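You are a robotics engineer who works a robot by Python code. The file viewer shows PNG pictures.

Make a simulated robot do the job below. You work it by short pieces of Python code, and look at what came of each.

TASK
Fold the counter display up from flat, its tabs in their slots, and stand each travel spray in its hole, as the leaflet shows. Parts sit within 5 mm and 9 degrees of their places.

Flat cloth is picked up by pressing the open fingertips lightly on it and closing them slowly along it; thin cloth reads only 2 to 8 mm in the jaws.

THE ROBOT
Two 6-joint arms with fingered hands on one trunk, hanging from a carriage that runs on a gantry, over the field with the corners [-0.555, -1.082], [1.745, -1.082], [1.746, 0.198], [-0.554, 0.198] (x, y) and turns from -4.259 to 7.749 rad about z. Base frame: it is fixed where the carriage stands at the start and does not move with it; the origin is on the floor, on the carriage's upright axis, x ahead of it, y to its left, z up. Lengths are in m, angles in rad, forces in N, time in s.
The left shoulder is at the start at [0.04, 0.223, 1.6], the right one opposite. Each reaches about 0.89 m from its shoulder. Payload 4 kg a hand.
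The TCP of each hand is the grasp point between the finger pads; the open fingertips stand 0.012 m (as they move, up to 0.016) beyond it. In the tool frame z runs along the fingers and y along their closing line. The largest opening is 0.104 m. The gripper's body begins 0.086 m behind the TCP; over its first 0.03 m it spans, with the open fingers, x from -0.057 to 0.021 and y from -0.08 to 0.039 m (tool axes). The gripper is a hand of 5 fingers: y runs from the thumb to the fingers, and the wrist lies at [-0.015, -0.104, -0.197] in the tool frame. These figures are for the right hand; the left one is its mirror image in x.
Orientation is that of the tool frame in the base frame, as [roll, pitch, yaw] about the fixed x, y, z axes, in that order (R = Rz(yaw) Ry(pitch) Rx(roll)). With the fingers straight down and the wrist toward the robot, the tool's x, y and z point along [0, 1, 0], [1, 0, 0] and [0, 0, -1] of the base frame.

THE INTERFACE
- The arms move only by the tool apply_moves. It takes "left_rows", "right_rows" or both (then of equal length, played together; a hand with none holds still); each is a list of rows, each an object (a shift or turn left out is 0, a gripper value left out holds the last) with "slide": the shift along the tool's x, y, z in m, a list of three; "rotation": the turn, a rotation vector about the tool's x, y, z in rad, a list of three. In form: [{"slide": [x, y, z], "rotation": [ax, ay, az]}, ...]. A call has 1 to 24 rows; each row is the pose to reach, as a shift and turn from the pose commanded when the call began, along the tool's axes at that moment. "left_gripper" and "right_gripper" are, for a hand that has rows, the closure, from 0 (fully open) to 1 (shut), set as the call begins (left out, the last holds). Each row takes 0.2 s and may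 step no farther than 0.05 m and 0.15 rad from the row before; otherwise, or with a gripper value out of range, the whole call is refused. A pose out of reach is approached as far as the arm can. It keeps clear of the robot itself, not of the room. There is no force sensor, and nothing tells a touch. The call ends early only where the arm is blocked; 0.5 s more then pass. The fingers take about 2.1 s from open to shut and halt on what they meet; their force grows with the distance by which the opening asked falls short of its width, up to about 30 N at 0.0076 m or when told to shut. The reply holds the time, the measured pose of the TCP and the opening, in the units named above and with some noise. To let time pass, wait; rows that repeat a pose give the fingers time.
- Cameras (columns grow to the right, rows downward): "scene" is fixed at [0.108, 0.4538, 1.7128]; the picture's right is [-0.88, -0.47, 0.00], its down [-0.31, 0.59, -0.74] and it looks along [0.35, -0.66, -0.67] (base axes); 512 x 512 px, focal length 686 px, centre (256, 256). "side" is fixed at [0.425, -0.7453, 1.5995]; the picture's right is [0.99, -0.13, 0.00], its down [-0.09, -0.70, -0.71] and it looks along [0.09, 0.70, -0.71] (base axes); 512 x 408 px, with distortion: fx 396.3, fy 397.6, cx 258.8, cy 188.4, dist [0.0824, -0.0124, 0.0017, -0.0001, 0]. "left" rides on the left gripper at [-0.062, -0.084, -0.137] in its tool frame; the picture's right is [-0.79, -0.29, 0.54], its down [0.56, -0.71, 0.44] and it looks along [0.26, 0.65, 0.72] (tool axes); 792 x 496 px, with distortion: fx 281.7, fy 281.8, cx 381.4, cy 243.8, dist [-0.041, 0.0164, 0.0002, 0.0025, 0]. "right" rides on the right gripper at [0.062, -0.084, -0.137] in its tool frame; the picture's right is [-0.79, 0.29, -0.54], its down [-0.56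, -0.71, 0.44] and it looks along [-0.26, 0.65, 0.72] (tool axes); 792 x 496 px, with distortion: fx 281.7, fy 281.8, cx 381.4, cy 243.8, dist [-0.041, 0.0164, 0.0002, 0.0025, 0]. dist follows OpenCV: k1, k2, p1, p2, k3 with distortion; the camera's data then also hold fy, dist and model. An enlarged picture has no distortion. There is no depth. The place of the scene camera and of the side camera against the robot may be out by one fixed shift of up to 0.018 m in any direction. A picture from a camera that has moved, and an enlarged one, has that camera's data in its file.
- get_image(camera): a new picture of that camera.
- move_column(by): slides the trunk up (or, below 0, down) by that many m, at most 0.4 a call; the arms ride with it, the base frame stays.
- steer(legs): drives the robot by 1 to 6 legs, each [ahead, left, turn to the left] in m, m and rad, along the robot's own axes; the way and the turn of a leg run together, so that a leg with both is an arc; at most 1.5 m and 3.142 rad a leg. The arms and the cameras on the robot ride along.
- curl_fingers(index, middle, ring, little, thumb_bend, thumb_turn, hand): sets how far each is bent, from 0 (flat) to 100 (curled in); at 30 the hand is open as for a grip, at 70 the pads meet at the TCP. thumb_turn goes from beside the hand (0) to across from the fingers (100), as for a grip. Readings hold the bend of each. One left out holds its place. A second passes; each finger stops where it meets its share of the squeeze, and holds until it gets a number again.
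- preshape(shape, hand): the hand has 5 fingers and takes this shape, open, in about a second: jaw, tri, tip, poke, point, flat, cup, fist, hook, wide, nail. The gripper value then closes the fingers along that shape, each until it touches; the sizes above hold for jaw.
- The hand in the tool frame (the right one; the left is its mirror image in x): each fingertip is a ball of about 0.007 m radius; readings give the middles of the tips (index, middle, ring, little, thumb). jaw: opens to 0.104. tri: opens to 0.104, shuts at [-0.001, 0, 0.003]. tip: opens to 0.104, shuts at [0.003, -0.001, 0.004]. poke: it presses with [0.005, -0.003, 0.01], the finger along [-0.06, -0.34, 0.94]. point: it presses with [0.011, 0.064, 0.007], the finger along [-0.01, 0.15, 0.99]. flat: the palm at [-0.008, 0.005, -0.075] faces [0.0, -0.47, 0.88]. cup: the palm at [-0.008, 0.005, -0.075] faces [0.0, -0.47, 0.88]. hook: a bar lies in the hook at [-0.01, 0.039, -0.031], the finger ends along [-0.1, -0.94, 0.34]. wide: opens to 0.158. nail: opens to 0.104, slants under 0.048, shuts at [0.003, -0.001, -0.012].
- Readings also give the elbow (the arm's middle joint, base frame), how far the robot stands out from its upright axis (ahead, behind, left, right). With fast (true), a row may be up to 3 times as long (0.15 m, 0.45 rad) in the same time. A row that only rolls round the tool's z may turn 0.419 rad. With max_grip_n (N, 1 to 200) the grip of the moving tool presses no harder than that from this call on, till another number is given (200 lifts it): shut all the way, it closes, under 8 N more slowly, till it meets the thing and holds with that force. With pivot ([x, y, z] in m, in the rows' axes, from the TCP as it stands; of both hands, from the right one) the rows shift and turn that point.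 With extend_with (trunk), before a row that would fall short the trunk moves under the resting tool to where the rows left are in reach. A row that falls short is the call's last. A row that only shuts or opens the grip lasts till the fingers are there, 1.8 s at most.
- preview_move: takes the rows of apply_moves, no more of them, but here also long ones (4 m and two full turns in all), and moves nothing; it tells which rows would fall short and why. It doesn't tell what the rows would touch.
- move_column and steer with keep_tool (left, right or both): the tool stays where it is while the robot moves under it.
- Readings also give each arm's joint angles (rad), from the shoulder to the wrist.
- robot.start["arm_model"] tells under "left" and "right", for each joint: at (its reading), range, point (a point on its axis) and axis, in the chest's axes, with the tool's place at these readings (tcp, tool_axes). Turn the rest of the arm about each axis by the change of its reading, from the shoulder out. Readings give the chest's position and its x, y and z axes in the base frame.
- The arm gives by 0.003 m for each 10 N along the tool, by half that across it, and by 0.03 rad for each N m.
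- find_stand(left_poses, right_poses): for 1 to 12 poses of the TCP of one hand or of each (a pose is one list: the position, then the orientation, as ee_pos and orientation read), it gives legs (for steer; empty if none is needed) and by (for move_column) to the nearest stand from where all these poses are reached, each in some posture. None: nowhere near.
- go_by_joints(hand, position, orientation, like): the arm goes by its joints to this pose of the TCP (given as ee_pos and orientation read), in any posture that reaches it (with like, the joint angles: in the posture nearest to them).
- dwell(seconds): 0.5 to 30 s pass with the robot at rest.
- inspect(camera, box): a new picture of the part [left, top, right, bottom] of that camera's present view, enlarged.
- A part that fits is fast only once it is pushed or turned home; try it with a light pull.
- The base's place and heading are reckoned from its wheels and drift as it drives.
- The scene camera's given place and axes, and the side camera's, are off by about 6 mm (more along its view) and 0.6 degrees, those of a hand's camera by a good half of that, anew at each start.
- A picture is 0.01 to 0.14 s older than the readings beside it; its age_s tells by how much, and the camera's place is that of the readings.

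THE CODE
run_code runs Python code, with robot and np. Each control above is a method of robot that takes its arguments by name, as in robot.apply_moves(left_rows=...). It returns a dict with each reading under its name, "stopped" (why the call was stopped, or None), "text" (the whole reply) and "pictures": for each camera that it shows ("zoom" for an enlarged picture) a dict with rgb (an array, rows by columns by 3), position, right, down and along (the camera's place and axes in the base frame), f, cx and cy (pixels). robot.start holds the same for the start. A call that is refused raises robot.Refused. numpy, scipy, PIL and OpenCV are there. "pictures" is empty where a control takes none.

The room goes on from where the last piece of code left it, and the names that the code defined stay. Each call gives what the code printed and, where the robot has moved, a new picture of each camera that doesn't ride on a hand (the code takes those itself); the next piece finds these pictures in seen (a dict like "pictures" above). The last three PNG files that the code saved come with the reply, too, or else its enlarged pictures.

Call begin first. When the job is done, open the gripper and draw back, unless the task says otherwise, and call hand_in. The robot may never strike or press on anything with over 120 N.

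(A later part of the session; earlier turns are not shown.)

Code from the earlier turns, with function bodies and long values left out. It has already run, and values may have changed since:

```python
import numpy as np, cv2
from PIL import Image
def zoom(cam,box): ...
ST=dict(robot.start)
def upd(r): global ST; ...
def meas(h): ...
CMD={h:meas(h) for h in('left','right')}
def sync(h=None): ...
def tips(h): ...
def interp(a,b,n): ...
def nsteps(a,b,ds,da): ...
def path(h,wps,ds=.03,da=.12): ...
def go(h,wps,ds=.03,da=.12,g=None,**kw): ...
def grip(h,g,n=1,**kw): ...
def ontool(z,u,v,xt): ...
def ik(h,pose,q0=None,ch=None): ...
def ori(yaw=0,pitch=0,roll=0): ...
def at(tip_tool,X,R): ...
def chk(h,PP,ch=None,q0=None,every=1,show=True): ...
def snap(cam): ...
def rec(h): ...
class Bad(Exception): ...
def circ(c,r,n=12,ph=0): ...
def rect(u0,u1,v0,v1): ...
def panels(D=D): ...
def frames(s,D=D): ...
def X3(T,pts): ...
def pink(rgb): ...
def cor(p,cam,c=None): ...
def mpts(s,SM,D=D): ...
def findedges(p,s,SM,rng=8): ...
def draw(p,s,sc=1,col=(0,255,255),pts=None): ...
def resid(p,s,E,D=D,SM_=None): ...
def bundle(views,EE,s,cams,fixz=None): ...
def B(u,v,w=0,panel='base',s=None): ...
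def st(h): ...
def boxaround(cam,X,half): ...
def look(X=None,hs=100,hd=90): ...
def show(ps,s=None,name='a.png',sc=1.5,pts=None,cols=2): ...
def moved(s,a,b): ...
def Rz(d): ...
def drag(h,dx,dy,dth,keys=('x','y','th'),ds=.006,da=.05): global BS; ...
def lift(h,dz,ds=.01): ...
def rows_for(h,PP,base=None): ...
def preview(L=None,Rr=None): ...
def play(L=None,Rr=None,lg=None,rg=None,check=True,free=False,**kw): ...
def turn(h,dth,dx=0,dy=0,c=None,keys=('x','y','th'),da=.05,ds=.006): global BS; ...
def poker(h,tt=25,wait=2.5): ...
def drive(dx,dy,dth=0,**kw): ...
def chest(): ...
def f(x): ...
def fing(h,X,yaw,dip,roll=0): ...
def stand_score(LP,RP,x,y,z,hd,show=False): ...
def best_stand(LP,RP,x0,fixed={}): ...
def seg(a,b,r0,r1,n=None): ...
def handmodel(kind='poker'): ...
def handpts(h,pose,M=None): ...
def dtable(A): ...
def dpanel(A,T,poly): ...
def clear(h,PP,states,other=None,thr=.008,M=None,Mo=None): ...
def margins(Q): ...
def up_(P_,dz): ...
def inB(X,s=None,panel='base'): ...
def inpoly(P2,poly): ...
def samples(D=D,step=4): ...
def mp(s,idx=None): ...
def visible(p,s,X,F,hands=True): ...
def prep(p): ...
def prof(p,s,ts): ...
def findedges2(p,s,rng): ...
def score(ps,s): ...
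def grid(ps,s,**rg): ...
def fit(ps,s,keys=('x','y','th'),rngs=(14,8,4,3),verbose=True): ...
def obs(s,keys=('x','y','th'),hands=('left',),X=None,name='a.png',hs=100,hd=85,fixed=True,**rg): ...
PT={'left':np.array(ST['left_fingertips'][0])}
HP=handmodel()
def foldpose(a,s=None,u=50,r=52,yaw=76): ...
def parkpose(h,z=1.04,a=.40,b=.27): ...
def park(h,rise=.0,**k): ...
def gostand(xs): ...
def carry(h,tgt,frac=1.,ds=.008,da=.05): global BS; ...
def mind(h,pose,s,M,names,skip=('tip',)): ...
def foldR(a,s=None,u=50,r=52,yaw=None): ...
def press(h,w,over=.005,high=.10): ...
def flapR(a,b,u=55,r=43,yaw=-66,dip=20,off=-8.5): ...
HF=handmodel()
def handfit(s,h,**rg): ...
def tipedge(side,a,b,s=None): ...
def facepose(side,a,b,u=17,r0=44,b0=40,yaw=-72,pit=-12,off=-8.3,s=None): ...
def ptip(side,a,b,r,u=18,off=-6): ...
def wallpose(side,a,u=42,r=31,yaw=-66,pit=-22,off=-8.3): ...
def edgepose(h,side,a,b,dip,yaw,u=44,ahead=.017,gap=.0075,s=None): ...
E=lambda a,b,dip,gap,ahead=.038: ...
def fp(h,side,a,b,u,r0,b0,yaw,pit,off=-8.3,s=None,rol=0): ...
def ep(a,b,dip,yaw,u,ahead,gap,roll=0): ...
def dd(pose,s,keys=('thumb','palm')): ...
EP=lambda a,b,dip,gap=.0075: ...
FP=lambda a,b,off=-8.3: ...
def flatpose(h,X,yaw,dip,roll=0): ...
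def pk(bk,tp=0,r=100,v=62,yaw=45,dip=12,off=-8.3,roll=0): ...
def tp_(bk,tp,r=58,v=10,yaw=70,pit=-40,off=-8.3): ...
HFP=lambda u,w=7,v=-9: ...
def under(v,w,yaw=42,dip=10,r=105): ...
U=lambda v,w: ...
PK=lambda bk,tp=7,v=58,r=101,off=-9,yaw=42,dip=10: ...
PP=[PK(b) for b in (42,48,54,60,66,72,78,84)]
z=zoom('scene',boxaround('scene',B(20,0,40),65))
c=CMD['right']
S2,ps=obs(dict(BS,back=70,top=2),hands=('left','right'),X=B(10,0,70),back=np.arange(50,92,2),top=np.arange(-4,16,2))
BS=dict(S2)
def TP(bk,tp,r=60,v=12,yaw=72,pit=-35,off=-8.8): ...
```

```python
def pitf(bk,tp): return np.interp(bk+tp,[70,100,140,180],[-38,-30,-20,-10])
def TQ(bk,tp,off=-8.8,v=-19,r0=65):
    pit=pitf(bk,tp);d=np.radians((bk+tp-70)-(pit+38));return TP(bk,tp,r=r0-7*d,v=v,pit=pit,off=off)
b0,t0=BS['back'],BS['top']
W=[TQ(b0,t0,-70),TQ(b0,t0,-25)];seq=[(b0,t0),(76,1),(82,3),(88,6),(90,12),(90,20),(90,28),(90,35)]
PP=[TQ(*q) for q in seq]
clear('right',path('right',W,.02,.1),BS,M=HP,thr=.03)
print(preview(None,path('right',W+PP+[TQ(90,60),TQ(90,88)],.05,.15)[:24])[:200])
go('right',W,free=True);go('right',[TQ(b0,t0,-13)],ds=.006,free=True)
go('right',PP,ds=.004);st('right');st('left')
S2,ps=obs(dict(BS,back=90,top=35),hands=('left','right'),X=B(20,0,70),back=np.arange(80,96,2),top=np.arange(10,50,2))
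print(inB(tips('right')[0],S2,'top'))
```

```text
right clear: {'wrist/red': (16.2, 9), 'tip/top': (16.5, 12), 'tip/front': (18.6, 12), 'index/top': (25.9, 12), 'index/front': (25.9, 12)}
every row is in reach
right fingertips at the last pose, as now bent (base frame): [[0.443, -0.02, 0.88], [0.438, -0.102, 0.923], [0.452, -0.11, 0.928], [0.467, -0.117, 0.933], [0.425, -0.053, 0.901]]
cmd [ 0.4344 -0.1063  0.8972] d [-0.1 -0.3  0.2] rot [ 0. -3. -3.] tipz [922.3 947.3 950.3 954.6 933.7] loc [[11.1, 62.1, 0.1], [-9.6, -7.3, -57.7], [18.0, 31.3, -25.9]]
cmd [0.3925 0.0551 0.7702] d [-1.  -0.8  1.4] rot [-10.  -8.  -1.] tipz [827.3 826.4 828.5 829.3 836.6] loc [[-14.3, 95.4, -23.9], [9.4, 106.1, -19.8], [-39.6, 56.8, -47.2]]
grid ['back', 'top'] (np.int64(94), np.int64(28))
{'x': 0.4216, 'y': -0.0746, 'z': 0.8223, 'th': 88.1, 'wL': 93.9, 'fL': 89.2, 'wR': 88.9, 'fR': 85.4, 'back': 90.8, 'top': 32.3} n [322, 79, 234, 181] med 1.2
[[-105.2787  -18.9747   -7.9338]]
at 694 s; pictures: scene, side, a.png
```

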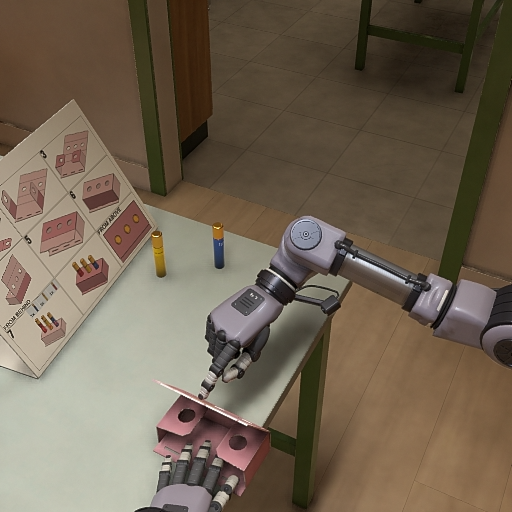

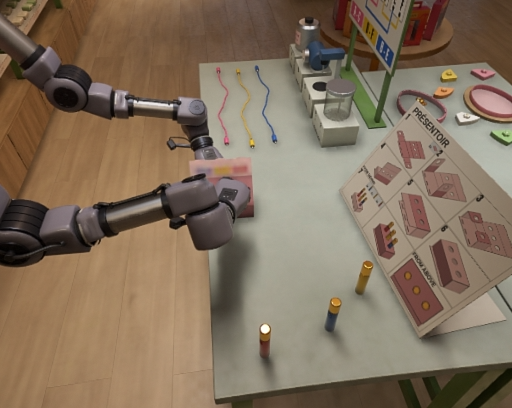

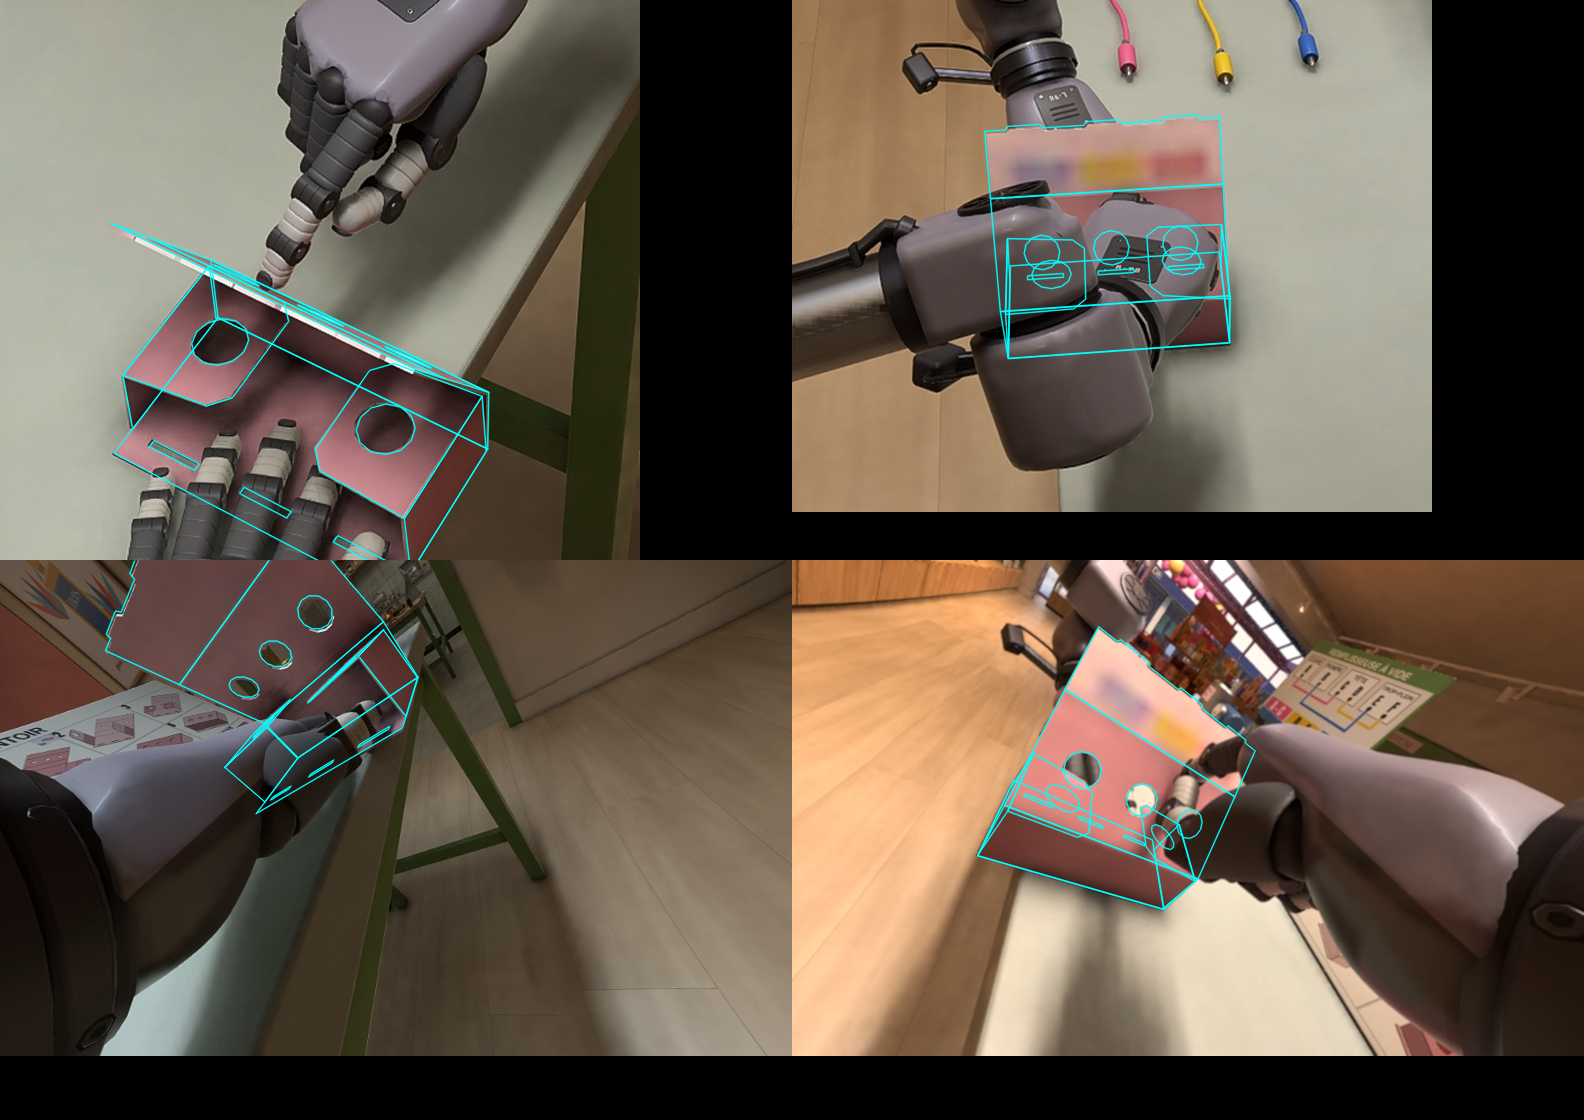

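```python
BS=dict(S2)
PP=[TQ(90,t) for t in (40,46,52,58,64,70,76)]
clear('right',PP,[dict(BS,back=90,top=t) for t in (40,46,52,58,64,70,76)],M=HP,thr=.02,other=meas('left'),Mo=HF)
go('right',PP,ds=.005);st('right');st('left')
S2,ps=obs(dict(BS,back=90,top=75),hands=('left','right'),X=B(45,0,40),back=np.arange(80,96,2),top=np.arange(60,90,2))
print(inB(tips('right')[0],S2,'top'))
```

```text
right clear: {'tip/top': (-0.2, 6), 'tip/front': (10.2, 0), 'index/top': (13.8, 6), 'index/front': (19.3, 0), 'tip/fR': (12.4, 6), 'thumb/top': (19.5, 6)}
cmd [ 0.4339 -0.0844  0.8758] d [0.7 1.3 0.8] rot [ 7. -3.  2.] tipz [893.2 930.8 934.4 939.2 909.3] loc [[12.5, 64.0, -1.2], [-9.6, -7.3, -57.7], [18.0, 31.3, -25.9]]
cmd [0.3925 0.0551 0.7702] d [-0.2  0.4  2. ] rot [-11.  -8.  -1.] tipz [828.  827.3 828.2 830.  837.2] loc [[-14.3, 95.4, -23.9], [9.3, 107.0, -19.5], [-39.6, 56.8, -47.2]]
grid ['back', 'top'] (np.int64(90), np.int64(72))
{'x': 0.4221, 'y': -0.0735, 'z': 0.8223, 'th': 87.9, 'wL': 93.9, 'fL': 89.2, 'wR': 88.9, 'fR': 85.4, 'back': 89.8, 'top': 72.3} n [221, 85, 276, 149] med 1.17
[[-105.3071  -17.5674   -6.6579]]
at 696 s; pictures: scene, side, a.png
```

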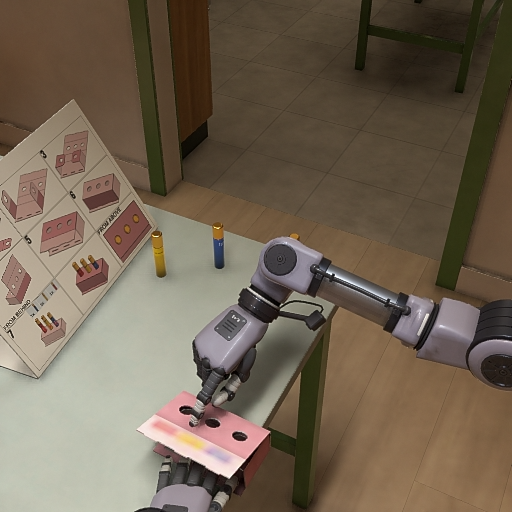

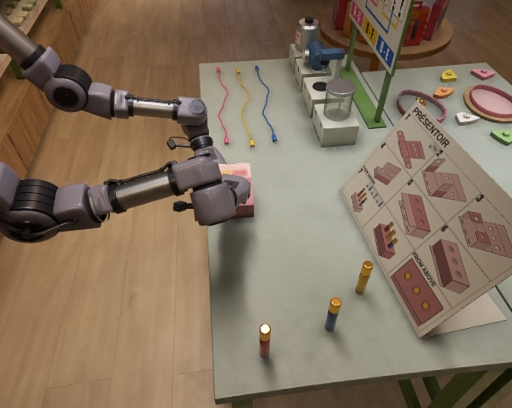

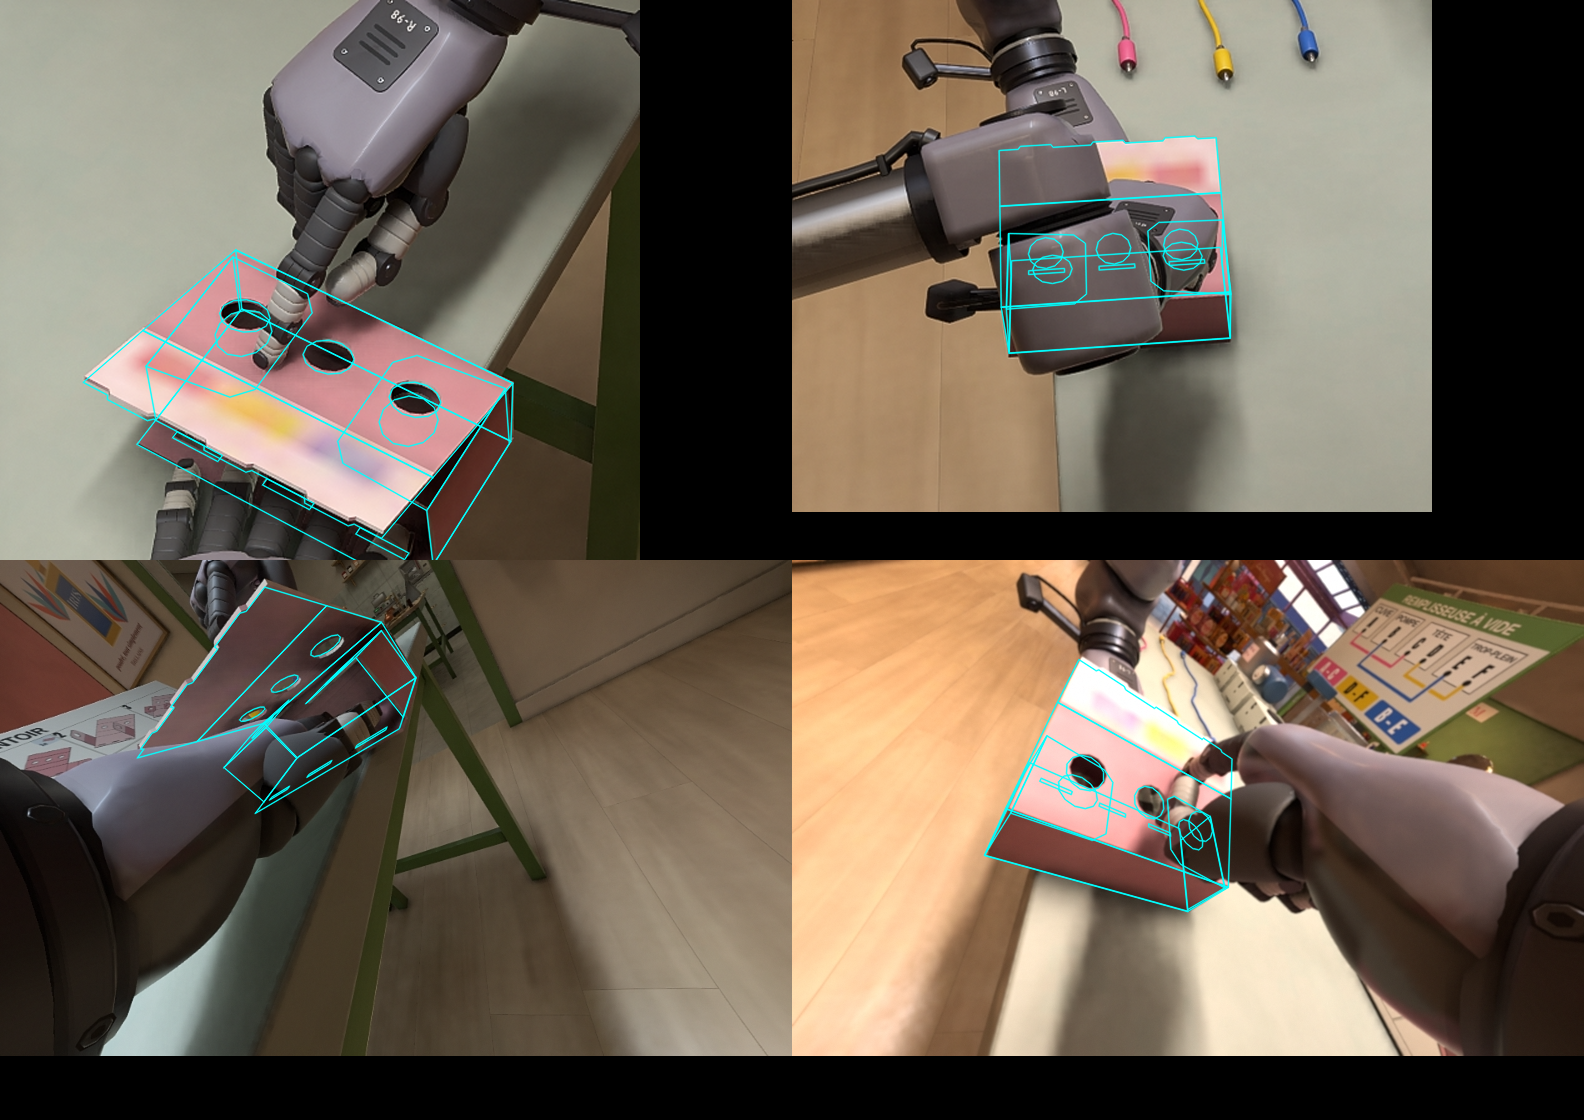

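```python
BS=dict(S2)
go('right',[TQ(90,t) for t in (68,58,48)],ds=.006)
c=CMD['right'];go('right',[(c[0]+[0,-.02,.025],c[1]),(c[0]+[-.01,-.06,.06],c[1])],ds=.015,free=True)
c=CMD['right'];go('right',[(c[0]+[-.04,-.03,.06],ori(72,-18))],free=True);st('right')
S2,ps=obs(dict(BS,back=70,top=50),hands=('left','right'),X=B(30,0,60),back=np.arange(60,92,2),top=np.arange(30,70,2))
BS=dict(S2)
upd(robot.preshape(shape='jaw',hand='right'));upd(robot.dwell(seconds=1.5))
grip('right',.38,n=8,max_grip_n=30);upd(robot.dwell(seconds=1))
print(ST['right_grip_width'],(np.array(ST['right_fingertips'])*1000).round(1),ST['right_bend'])
z=zoom('scene',boxaround('scene',meas('right')[0]+[0,0,.03],70));Image.fromarray(z['rgb']).resize((768,768),Image.LANCZOS).save('b.png')
```

```text
cmd [ 0.3843 -0.1856  1.0123] d [-1.1 -0.3  0.6] rot [ 1. -6. -0.] tipz [1032.8 1065.5 1068.9 1073.6 1047.2] loc [[11.1, 63.6, -0.1], [-9.6, -7.3, -57.7], [18.0, 31.3, -25.9]]
grid ['back', 'top'] (np.int64(70), np.int64(42))
{'x': 0.4219, 'y': -0.0747, 'z': 0.8223, 'th': 88.3, 'wL': 93.9, 'fL': 89.2, 'wR': 88.9, 'fR': 85.4, 'back': 67.8, 'top': 44.0} n [362, 126, 234, 236] med 1.1
0.0662 [[  9.2  40.    3.8]
 [-10.2  39.6   4.6]
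 [-29.4  40.3   0.6]
 [-52.8  42.1 -12.1]
 [  0.3 -39.4   2.2]] [45.0, 45.0, 45.0, 43.0, 45.0, 99.0]
at 707 s; pictures: scene, side, a.png, b.png
```

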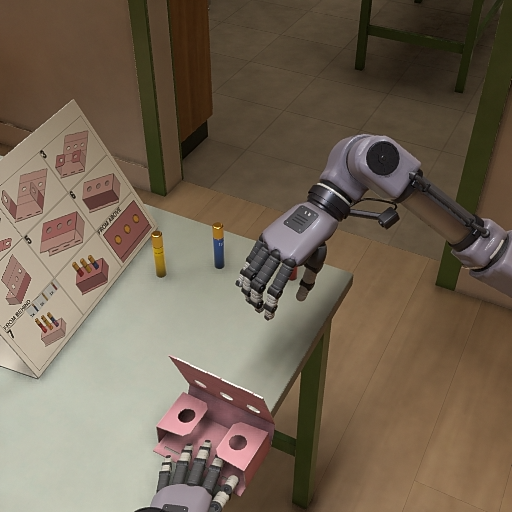

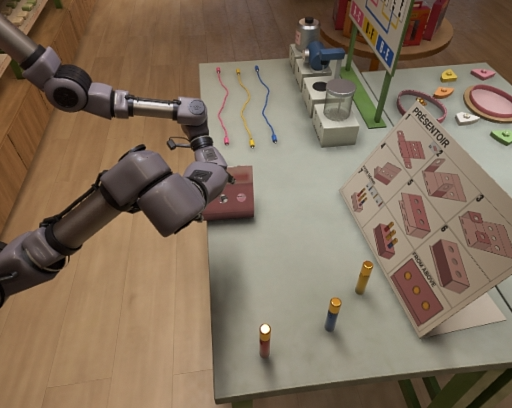

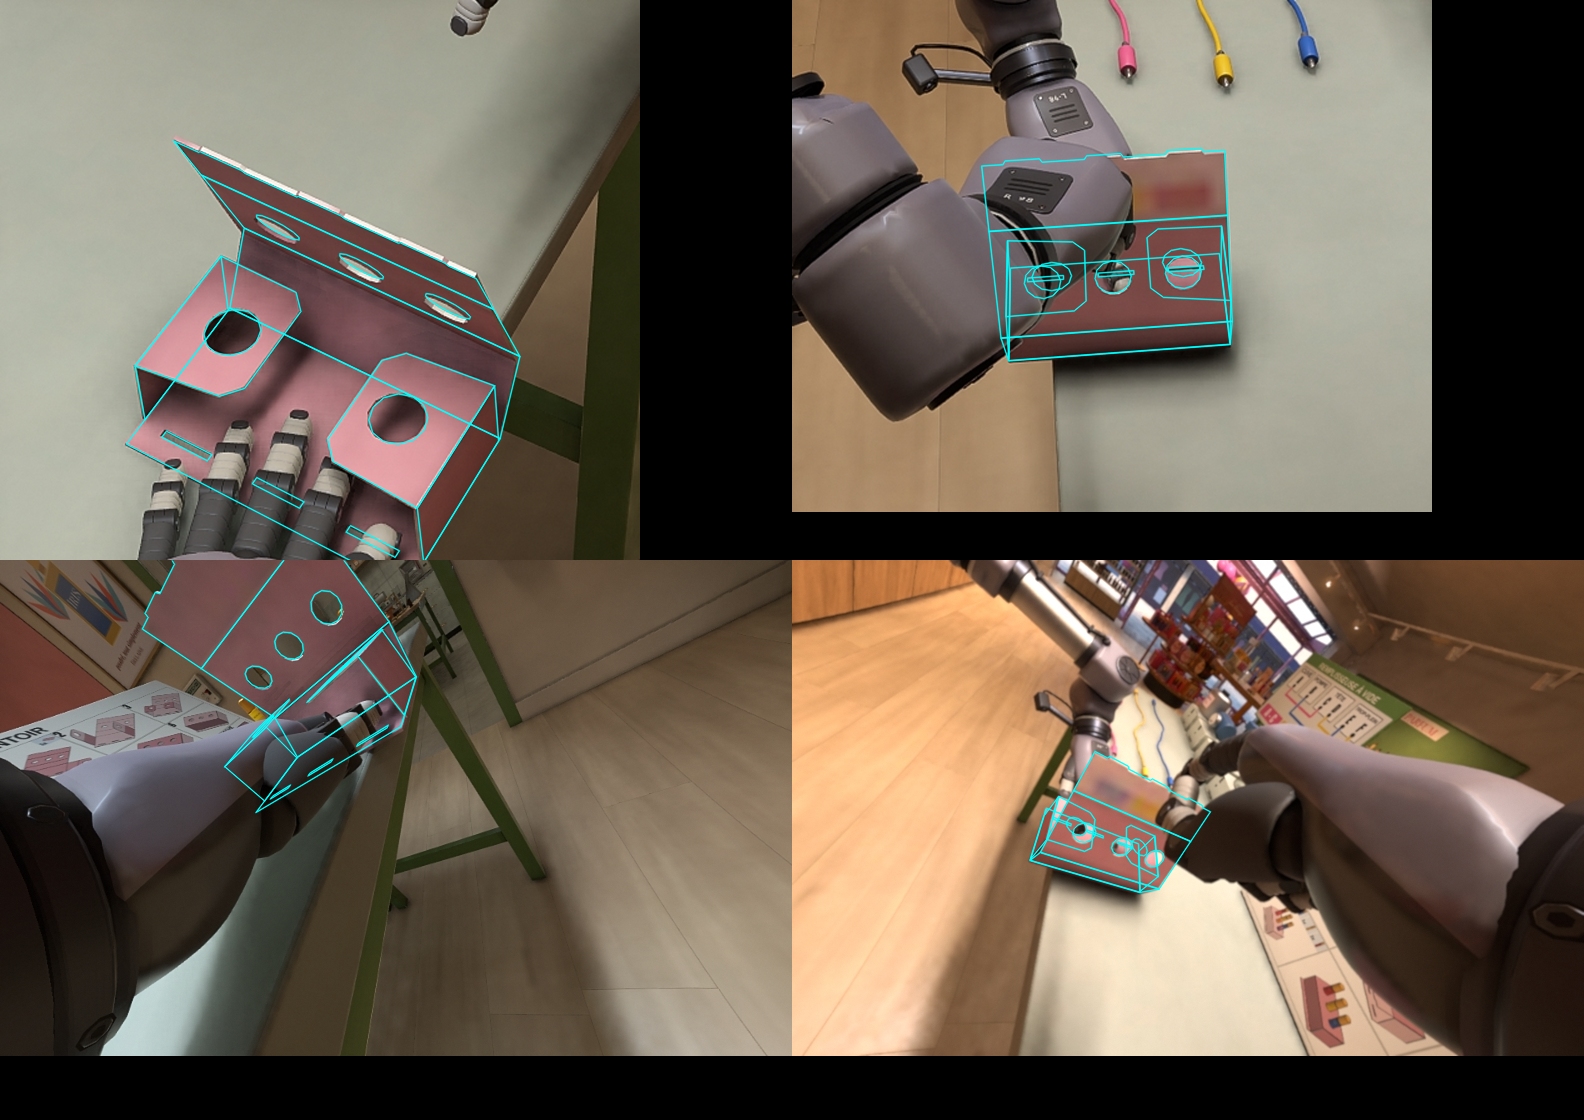

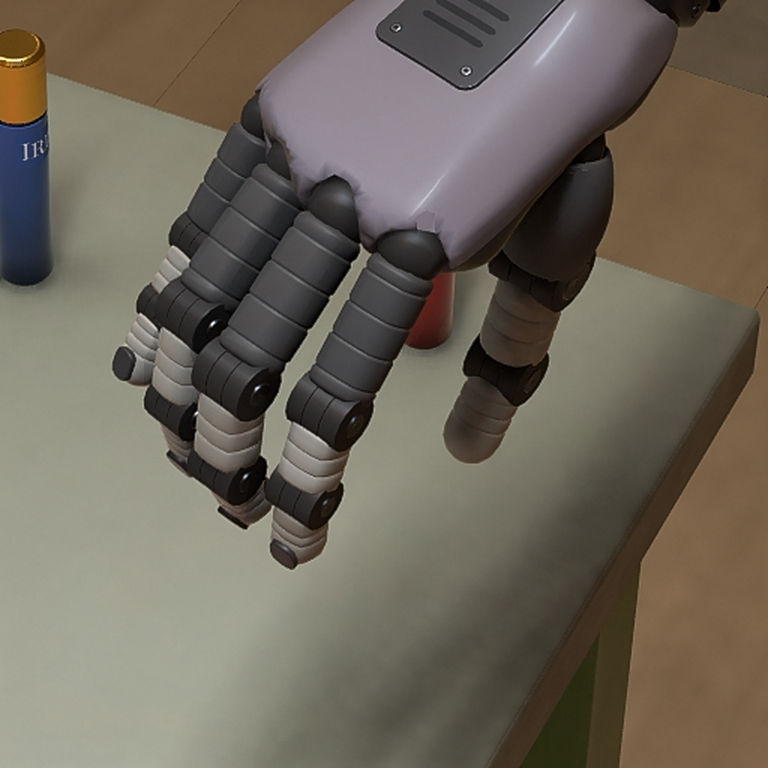

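```python
go('left',[HFP(45,5),HFP(45,10)],ds=.0025);go('left',[HFP(60,10)],ds=.008);go('left',[HFP(60,6),HFP(60,-.5)],ds=.002);st('left')
grip('right',.45,n=6);upd(robot.dwell(seconds=1));JT=np.array(ST['right_fingertips']);print(ST['right_grip_width'],(JT*1000).round(1))
BS,ps=obs(BS,keys=('back','top'),hands=('left','right'),X=B(30,0,60),name=None)
clear('left',[meas('left')],[dict(BS,back=90,top=91,front=0)],M=HF,thr=.02)
def jawmodel(JT):
    M={k:HP[k] for k in('palm','wrist','cam')}
    def seg(a,b,r0,r1,n=5): return np.c_[np.linspace(a,b,n),np.linspace(r0,r1,n)]
    F=[]
    for t,k in zip(JT[:4],([.011,.026,-.088],[-.009,.030,-.090],[-.027,.026,-.092],[-.045,.020,-.095])):
        j=t+[0,.012,-.040];F+=[seg(t,j,.007,.0095),seg(j,np.array(k),.0095,.01)]
    M['fingers']=np.vstack(F);t=JT[4];j=t+[.003,-.010,-.045];M['thumb']=np.vstack([seg(t,j,.007,.011),seg(j,np.array([.005,-.04,-.11]),.011,.016)])
    return M
HJ=jawmodel(JT)
YJ=78
def JQ(bk,tp,off=-7.5,v=5,dp=0):
    pit=np.interp(bk+tp,[110,180],[-26,-18])+dp;d=np.radians((bk+tp-180)-(pit+18));r=60.5-7*d
    s=dict(BS,back=bk,top=tp);return at(JT[0],B(-46.5-r,v,off,'top',s),ori(YJ,pit))
seq=[(BS['back'],BS['top']),(75,47),(82,52),(88,58),(90,66),(90,75),(90,84),(90,90)]
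for q in seq:
    p=JQ(*q);print(np.round(q),inB(p[0]+p[1]@JT[4],BS,'base').round(1),end=' ');clear('right',[p],[dict(BS,back=q[0],top=q[1])],M=HJ,thr=.008,other=meas('left'),Mo=HF)
W=[up_(JQ(*seq[0],off=-45),.04),JQ(*seq[0],off=-25)]
clear('right',path('right',W,.02,.1),BS,M=HJ,thr=.04)
print(preview(None,path('right',W+[JQ(*q) for q in seq],.05,.15)[:24])[:200]);chk('right',[JQ(*q) for q in seq]) if 0 else None
```

```text
cmd [0.3925 0.0704 0.7697] d [-1.6 -0.2  2.1] rot [-11.  -8.  -2.] tipz [828.8 828.6 827.5 829.6 836.8] loc [[-15.5, 96.0, -24.9], [10.7, 107.1, -21.4], [-39.6, 56.8, -47.2]]
0.0572 [[  9.3  35.9   4.4]
 [-10.4  35.9   4.4]
 [-28.2  35.9  -0.3]
 [-51.2  36.2 -12.1]
 [  0.2 -35.7   2.7]]
{'x': 0.4208, 'y': -0.0732, 'z': 0.8223, 'th': 88.0, 'wL': 93.9, 'fL': 89.2, 'wR': 88.9, 'fR': 85.4, 'back': 67.0, 'top': 44.9} n [358, 112, 233, 245] med 1.05
left clear: {'palm/front': (14.9, 0), 'curled/table': (-1.4, 0), 'curled/base': (-2.7, 0), 'curled/front': (5.3, 0), 'tip/table': (1.3, 0), 'tip/base': (0.0, 0), 'index/table': (6.0, 0), 'index/base': (4.7, 0), 'index/fL': (17.2, 0), 'index/front': (2.6, 0), 'thumb/table': (11.4, 0), 'thumb/base': (7.5, 0), 'thumb/wL': (19.0, 0)}
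[67. 45.] [[-65.7   7.4  79. ]] right clear: {'fingers/top': (-1.0, 0), 'fingers/front': (2.3, 0)}
[75 47] [[-49.4   7.5  77.2]] right clear: {'fingers/top': (-1.0, 0), 'fingers/front': (3.2, 0)}
[82 52] [[-33.4   7.6  71.6]] right clear: {'fingers/top': (-1.0, 0), 'fingers/front': (4.3, 0)}
[88 58] [[-20.2   7.7  63.5]] right clear: {'fingers/top': (-1.0, 0), 'fingers/front': (5.4, 0)}
[90 66] [[-13.5   7.8  55.2]] right clear: {'fingers/top': (-1.0, 0), 'fingers/front': (6.3, 0), 'thumb/back': (7.9, 0), 'thumb/top': (7.9, 0)}
[90 75] [[-10.5   7.9  47.3]] right clear: {'fingers/top': (-1.0, 0), 'fingers/front': (7.2, 0), 'thumb/back': (2.0, 0), 'thumb/top': (3.1, 0)}
[90 84] [[-8.9  7.9 39. ]] right clear: {'fingers/fR': (7.5, 0), 'fingers/top': (-1.0, 0), 'thumb/back': (0.4, 0), 'thumb/top': (4.6, 0)}
[90 90] [[-8.7  8.  33.5]] right clear: {'fingers/fR': (3.0, 0), 'fingers/top': (-1.0, 0), 'thumb/back': (0.2, 0), 'thumb/top': (6.6, 0)}
right clear: {'fingers/front': (17.6, 6), 'fingers/top': (16.5, 6)}
every row is in reach
right fingertips at the last pose, as now bent (base frame): [[0.419, -0.013, 0.877], [0.437, -0.016, 0.877], [0.455, -0.022, 0.881], [0.476, -0.03, 0.892], [0.413, -0.082, 0.856
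at 714 s; pictures: scene, side, 1157_zoom.png, 1158_zoom.png
```

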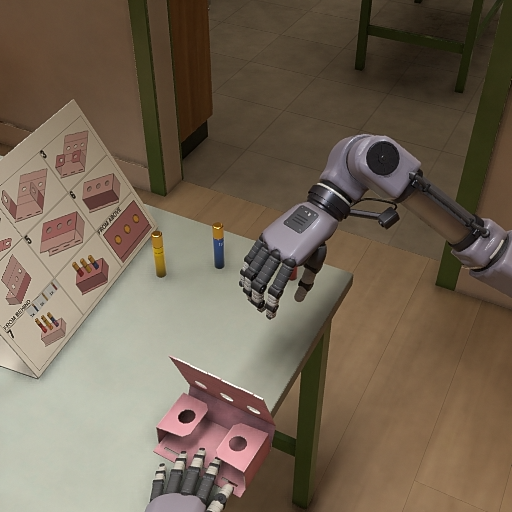

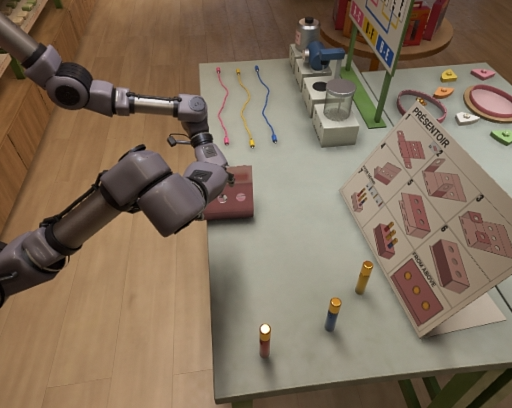

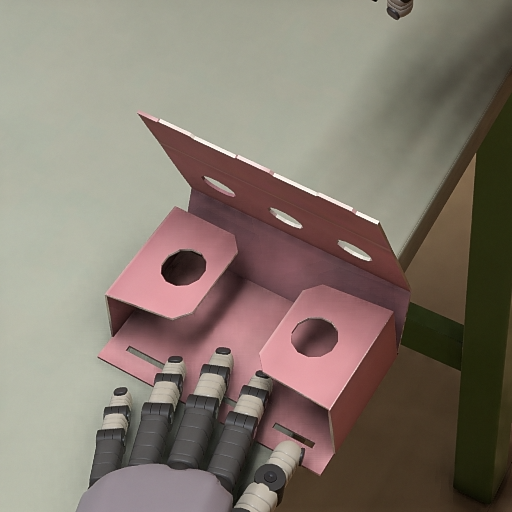

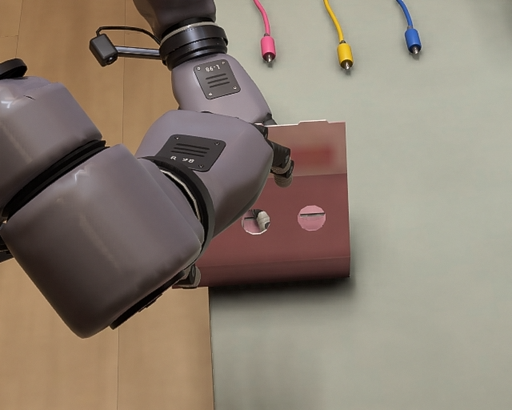

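```python
go('right',W,free=True);go('right',[JQ(*seq[0],off=-13)],ds=.006,free=True)
go('right',[JQ(*q) for q in seq[:-1]],ds=.005);st('right');st('left')
S2,ps=obs(dict(BS,back=90,top=83),hands=('left','right'),X=B(45,0,40),back=np.arange(80,96,2),top=np.arange(70,94,2))
print([inB(t,S2,'top').round(1) for t in tips('right')[:3]],inB(tips('right')[4],S2,'back').round(1))
```

```text
cmd [ 0.4196 -0.0496  0.8753] d [ 1.2 -0.9 -0.2] rot [ 5. -3.  2.] tipz [882.4 882.6 887.1 898.4 860.9] loc [[9.1, 34.2, 4.0], [-10.4, 35.9, 4.4], [0.2, -35.7, 2.7]]
cmd [0.3925 0.0704 0.7697] d [-1.2 -1.5  2.6] rot [-14.  -9.  -1.] tipz [829.5 826.8 828.2 830.3 837.4] loc [[-14.9, 96.0, -24.9], [9.6, 105.9, -19.0], [-39.6, 56.8, -47.2]]
grid ['back', 'top'] (np.int64(92), np.int64(80))
{'x': 0.4208, 'y': -0.0734, 'z': 0.8223, 'th': 87.5, 'wL': 93.9, 'fL': 89.2, 'wR': 88.9, 'fR': 85.4, 'back': 90.8, 'top': 82.0} n [156, 117, 201, 181] med 1.14
[array([[-104.7,    4.5,   -6.5]]), array([[-103.3,  -15. ,   -6.9]]), array([[-99.4, -32.3, -11.8]])] [[-38.5   6.5 -10. ]]
at 722 s; pictures: scene, side, a.png
```

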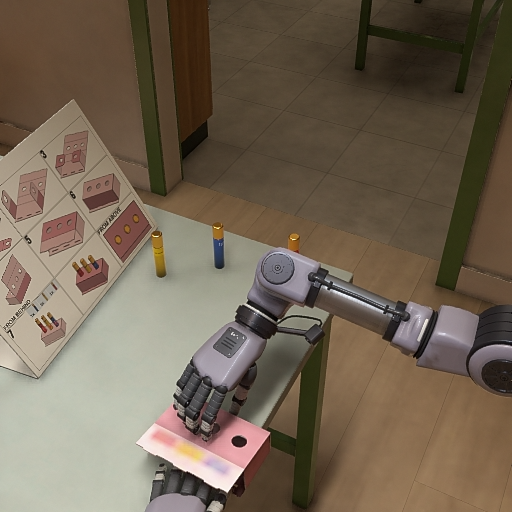

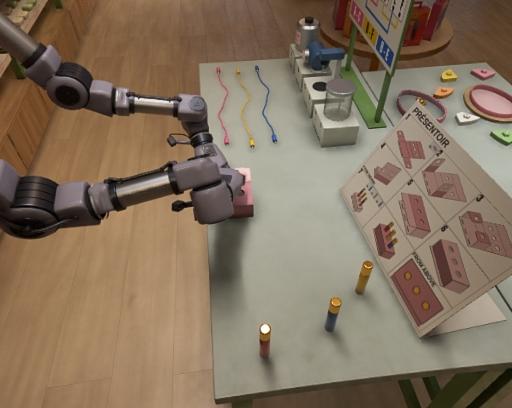

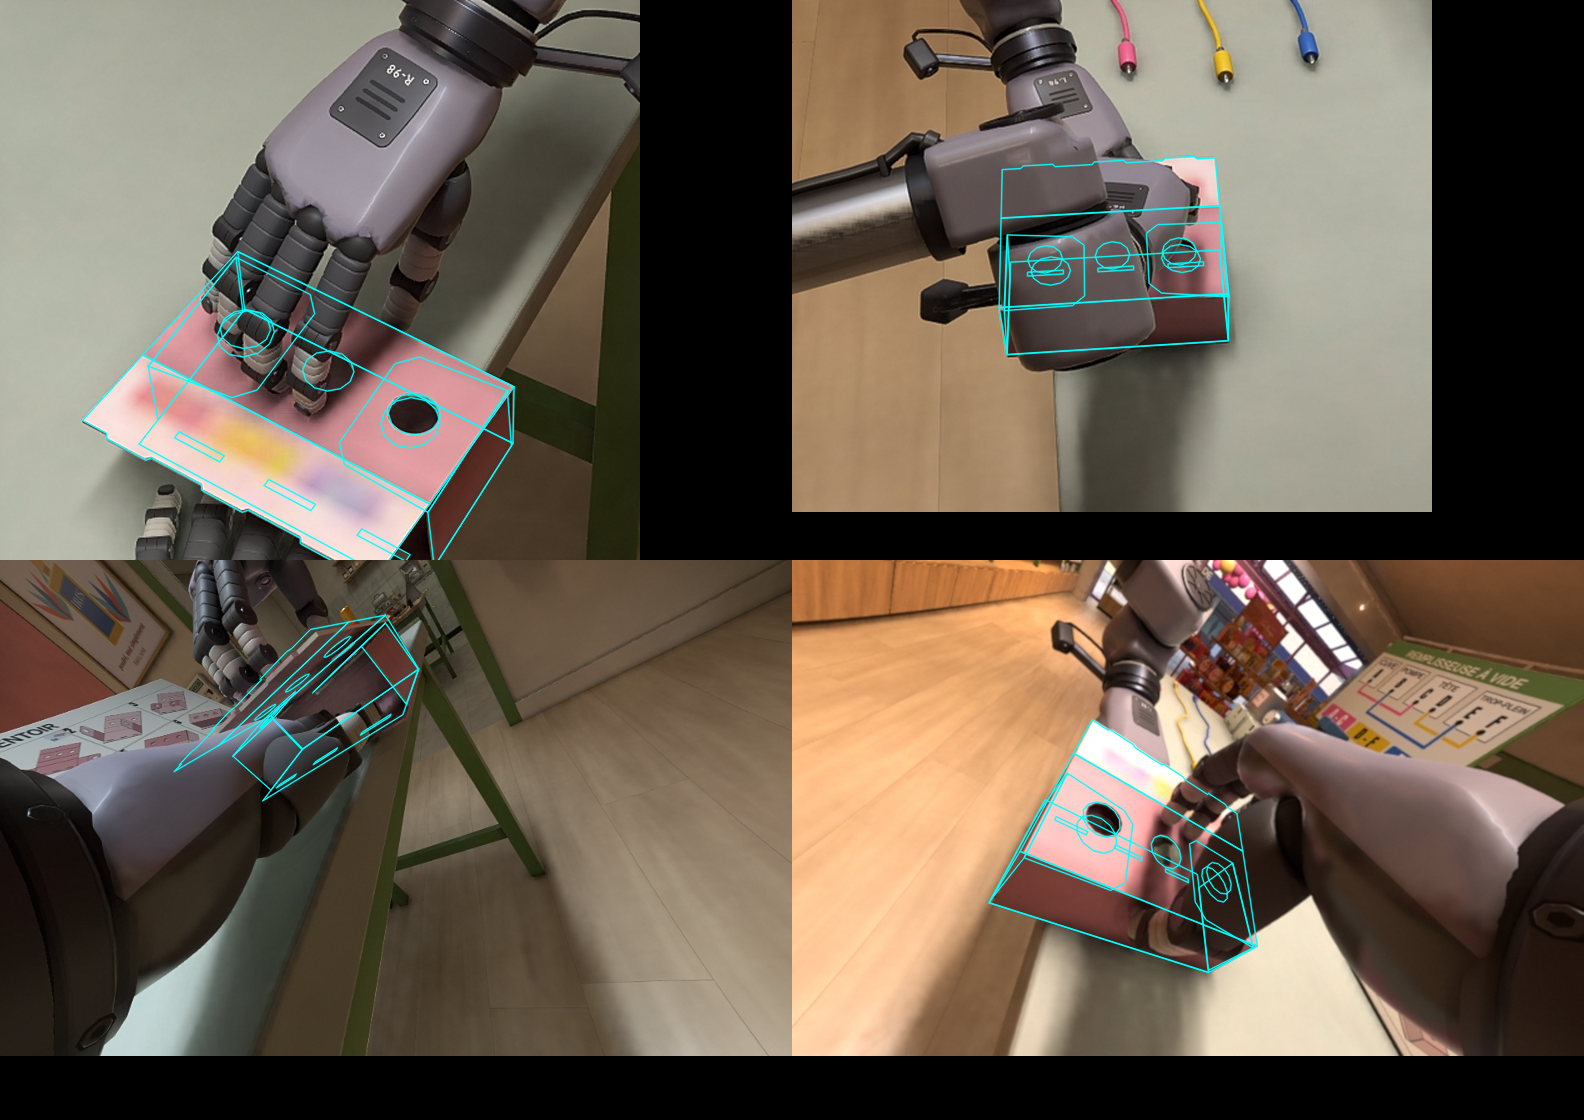

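```python
BS=dict(S2)
c0=CMD['right']
for dz in (.004,.007,.009,.011,.013):
    go('right',[(c0[0]+[0,.0005,-dz],c0[1])],ds=.002);upd(robot.dwell(seconds=.5));st('right')
st('left')
S2,ps=obs(dict(BS,back=90,top=90),keys=('front',),hands=('left','right'),X=B(45,0,40),back=np.arange(84,96,1.5),top=np.arange(82,98,1.5))
print([inB(t,S2,'top').round(1) for t in tips('right')[:3]],inB(tips('right')[4],S2,'back').round(1))
```

```text
cmd [ 0.4196 -0.0491  0.8713] d [-0.9 -0.5  1.1] rot [ 5. -4. -0.] tipz [879.7 880.  884.5 895.8 858.2] loc [[9.1, 34.2, 4.0], [-10.4, 35.9, 4.4], [0.2, -35.7, 2.7]]
cmd [ 0.4196 -0.0491  0.8683] d [-0.8 -0.8  2. ] rot [ 5. -4. -0.] tipz [877.6 878.1 882.4 893.7 856.1] loc [[9.1, 34.2, 4.0], [-9.8, 35.9, 4.1], [0.2, -35.7, 2.7]]
cmd [ 0.4196 -0.0491  0.8663] d [ 0.3 -0.6  1.4] rot [ 5. -4. -0.] tipz [875.  875.5 879.8 891.1 853.5] loc [[9.1, 34.2, 4.0], [-9.8, 35.9, 4.1], [0.2, -35.7, 2.7]]
cmd [ 0.4196 -0.0491  0.8643] d [-0.4 -0.1  2.5] rot [ 8. -6.  2.] tipz [874.2 874.8 879.  890.4 852.5] loc [[9.1, 34.2, 4.0], [-9.8, 35.9, 4.1], [0.2, -35.7, 2.7]]
  off right [-0.0959 -0.0972  4.0827] 0.014
cmd [ 0.4196 -0.0491  0.8623] d [ 0.  -0.3  2.4] rot [12. -9.  3.] tipz [872.3 872.9 877.1 888.5 850.3] loc [[9.1, 34.2, 4.0], [-9.8, 35.9, 4.1], [0.2, -35.7, 2.7]]
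cmd [0.3925 0.0704 0.7697] d [-1.2 -1.6  2.5] rot [-13.  -8.  -1.] tipz [829.3 826.9 827.4 830.  837.3] loc [[-14.9, 96.0, -24.9], [9.5, 105.6, -19.6], [-39.6, 56.8, -47.2]]
grid ['back', 'top'] (np.float64(91.5), np.float64(92.5))
{'x': 0.4208, 'y': -0.0728, 'z': 0.8223, 'th': 87.5, 'wL': 93.9, 'fL': 89.2, 'wR': 88.9, 'fR': 85.4, 'back': 90.7, 'top': 90.9, 'front': 6.5} n [162, 108, 183, 188] med 1.18
[array([[-103.8,    5.8,   -5.1]]), array([[-102.3,  -13.1,   -5.6]]), array([[-97.8, -31. ,  -9.8]])] [[-27.9   7.7  -9.3]]
at 728 s; pictures: scene, side, a.png
```

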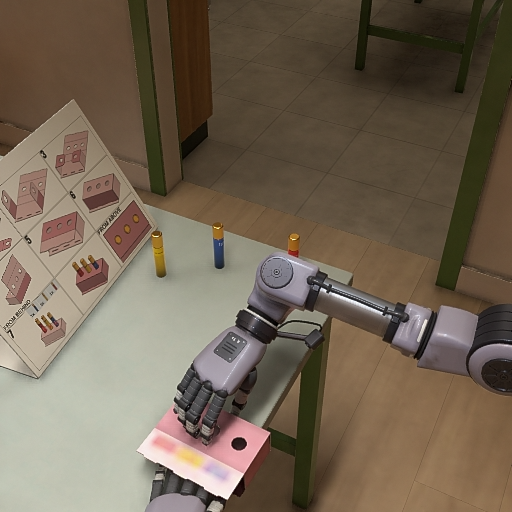

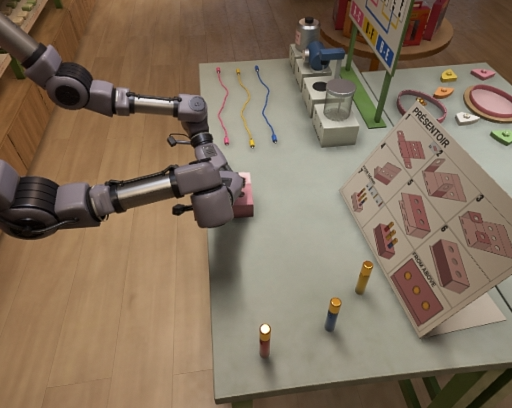

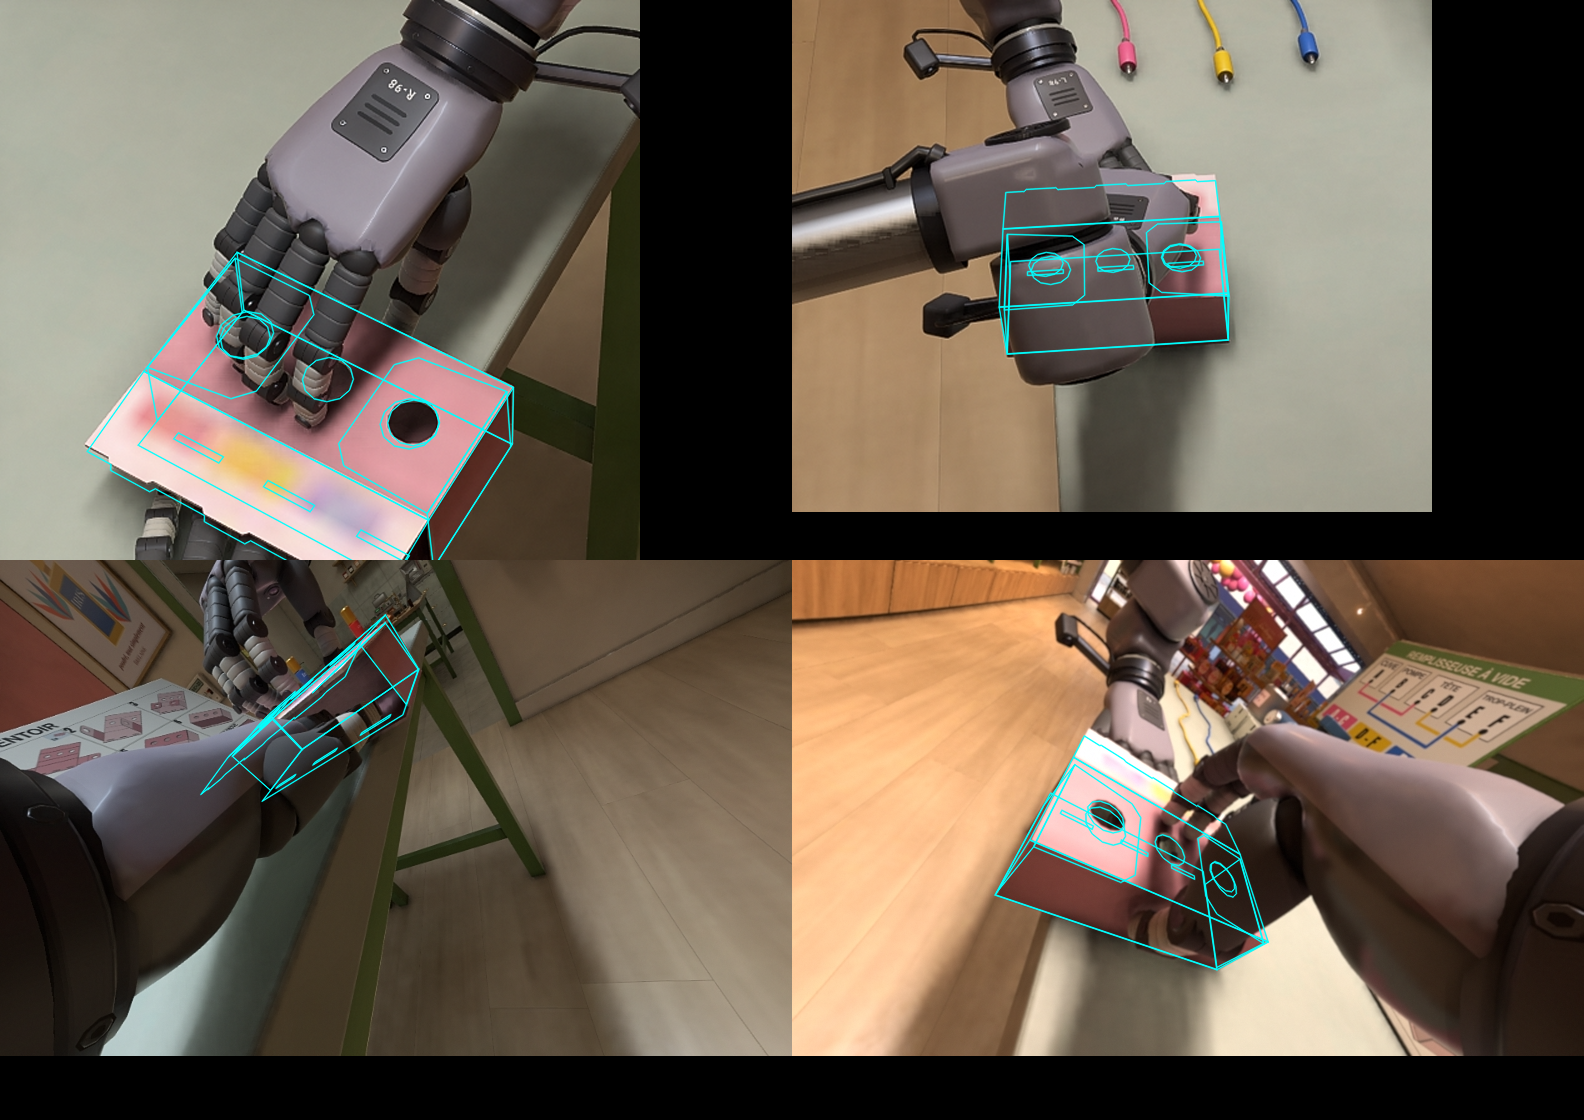

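```python
BS=dict(S2,front=0)
go('left',[HFP(60,3),HFP(60,6),HFP(68,9),HFP(90,11),HFP(140,14)],ds=.004)
go('left',[HFP(160,40),HFP(175,130)],free=True)
upd(robot.preshape(shape='point',hand='left'));upd(robot.dwell(seconds=2));st('left');st('right')
S2,ps=obs(BS,keys=('front','back','top'),hands=('left','right'),X=B(45,0,40))
z=zoom('scene',boxaround('scene',B(60,20,25),55));Image.fromarray(z['rgb']).resize((1024,1024),Image.LANCZOS).save('b.png')
```

```text
cmd [0.3968 0.1863 0.8995] d [-0.8 -1.4 -1.4] rot [-0.  2. -1.] tipz [919.6 949.4 952.4 955.9 934.6] loc [[-10.5, 63.2, -0.2], [9.9, -7.4, -57.4], [-17.1, 31.6, -27.0]]
cmd [ 0.4196 -0.0491  0.8623] d [0.1 0.1 2.5] rot [12. -9.  2.] tipz [872.4 873.  877.2 888.6 850.4] loc [[9.1, 34.2, 4.0], [-9.8, 35.9, 4.1], [0.2, -35.7, 2.7]]
{'x': 0.421, 'y': -0.0719, 'z': 0.8223, 'th': 87.7, 'wL': 93.9, 'fL': 89.2, 'wR': 88.9, 'fR': 85.4, 'back': 90.6, 'top': 89.9, 'front': 6.5} n [151, 99, 219, 185] med 0.89
at 739 s; pictures: scene, side, a.png, b.png
```

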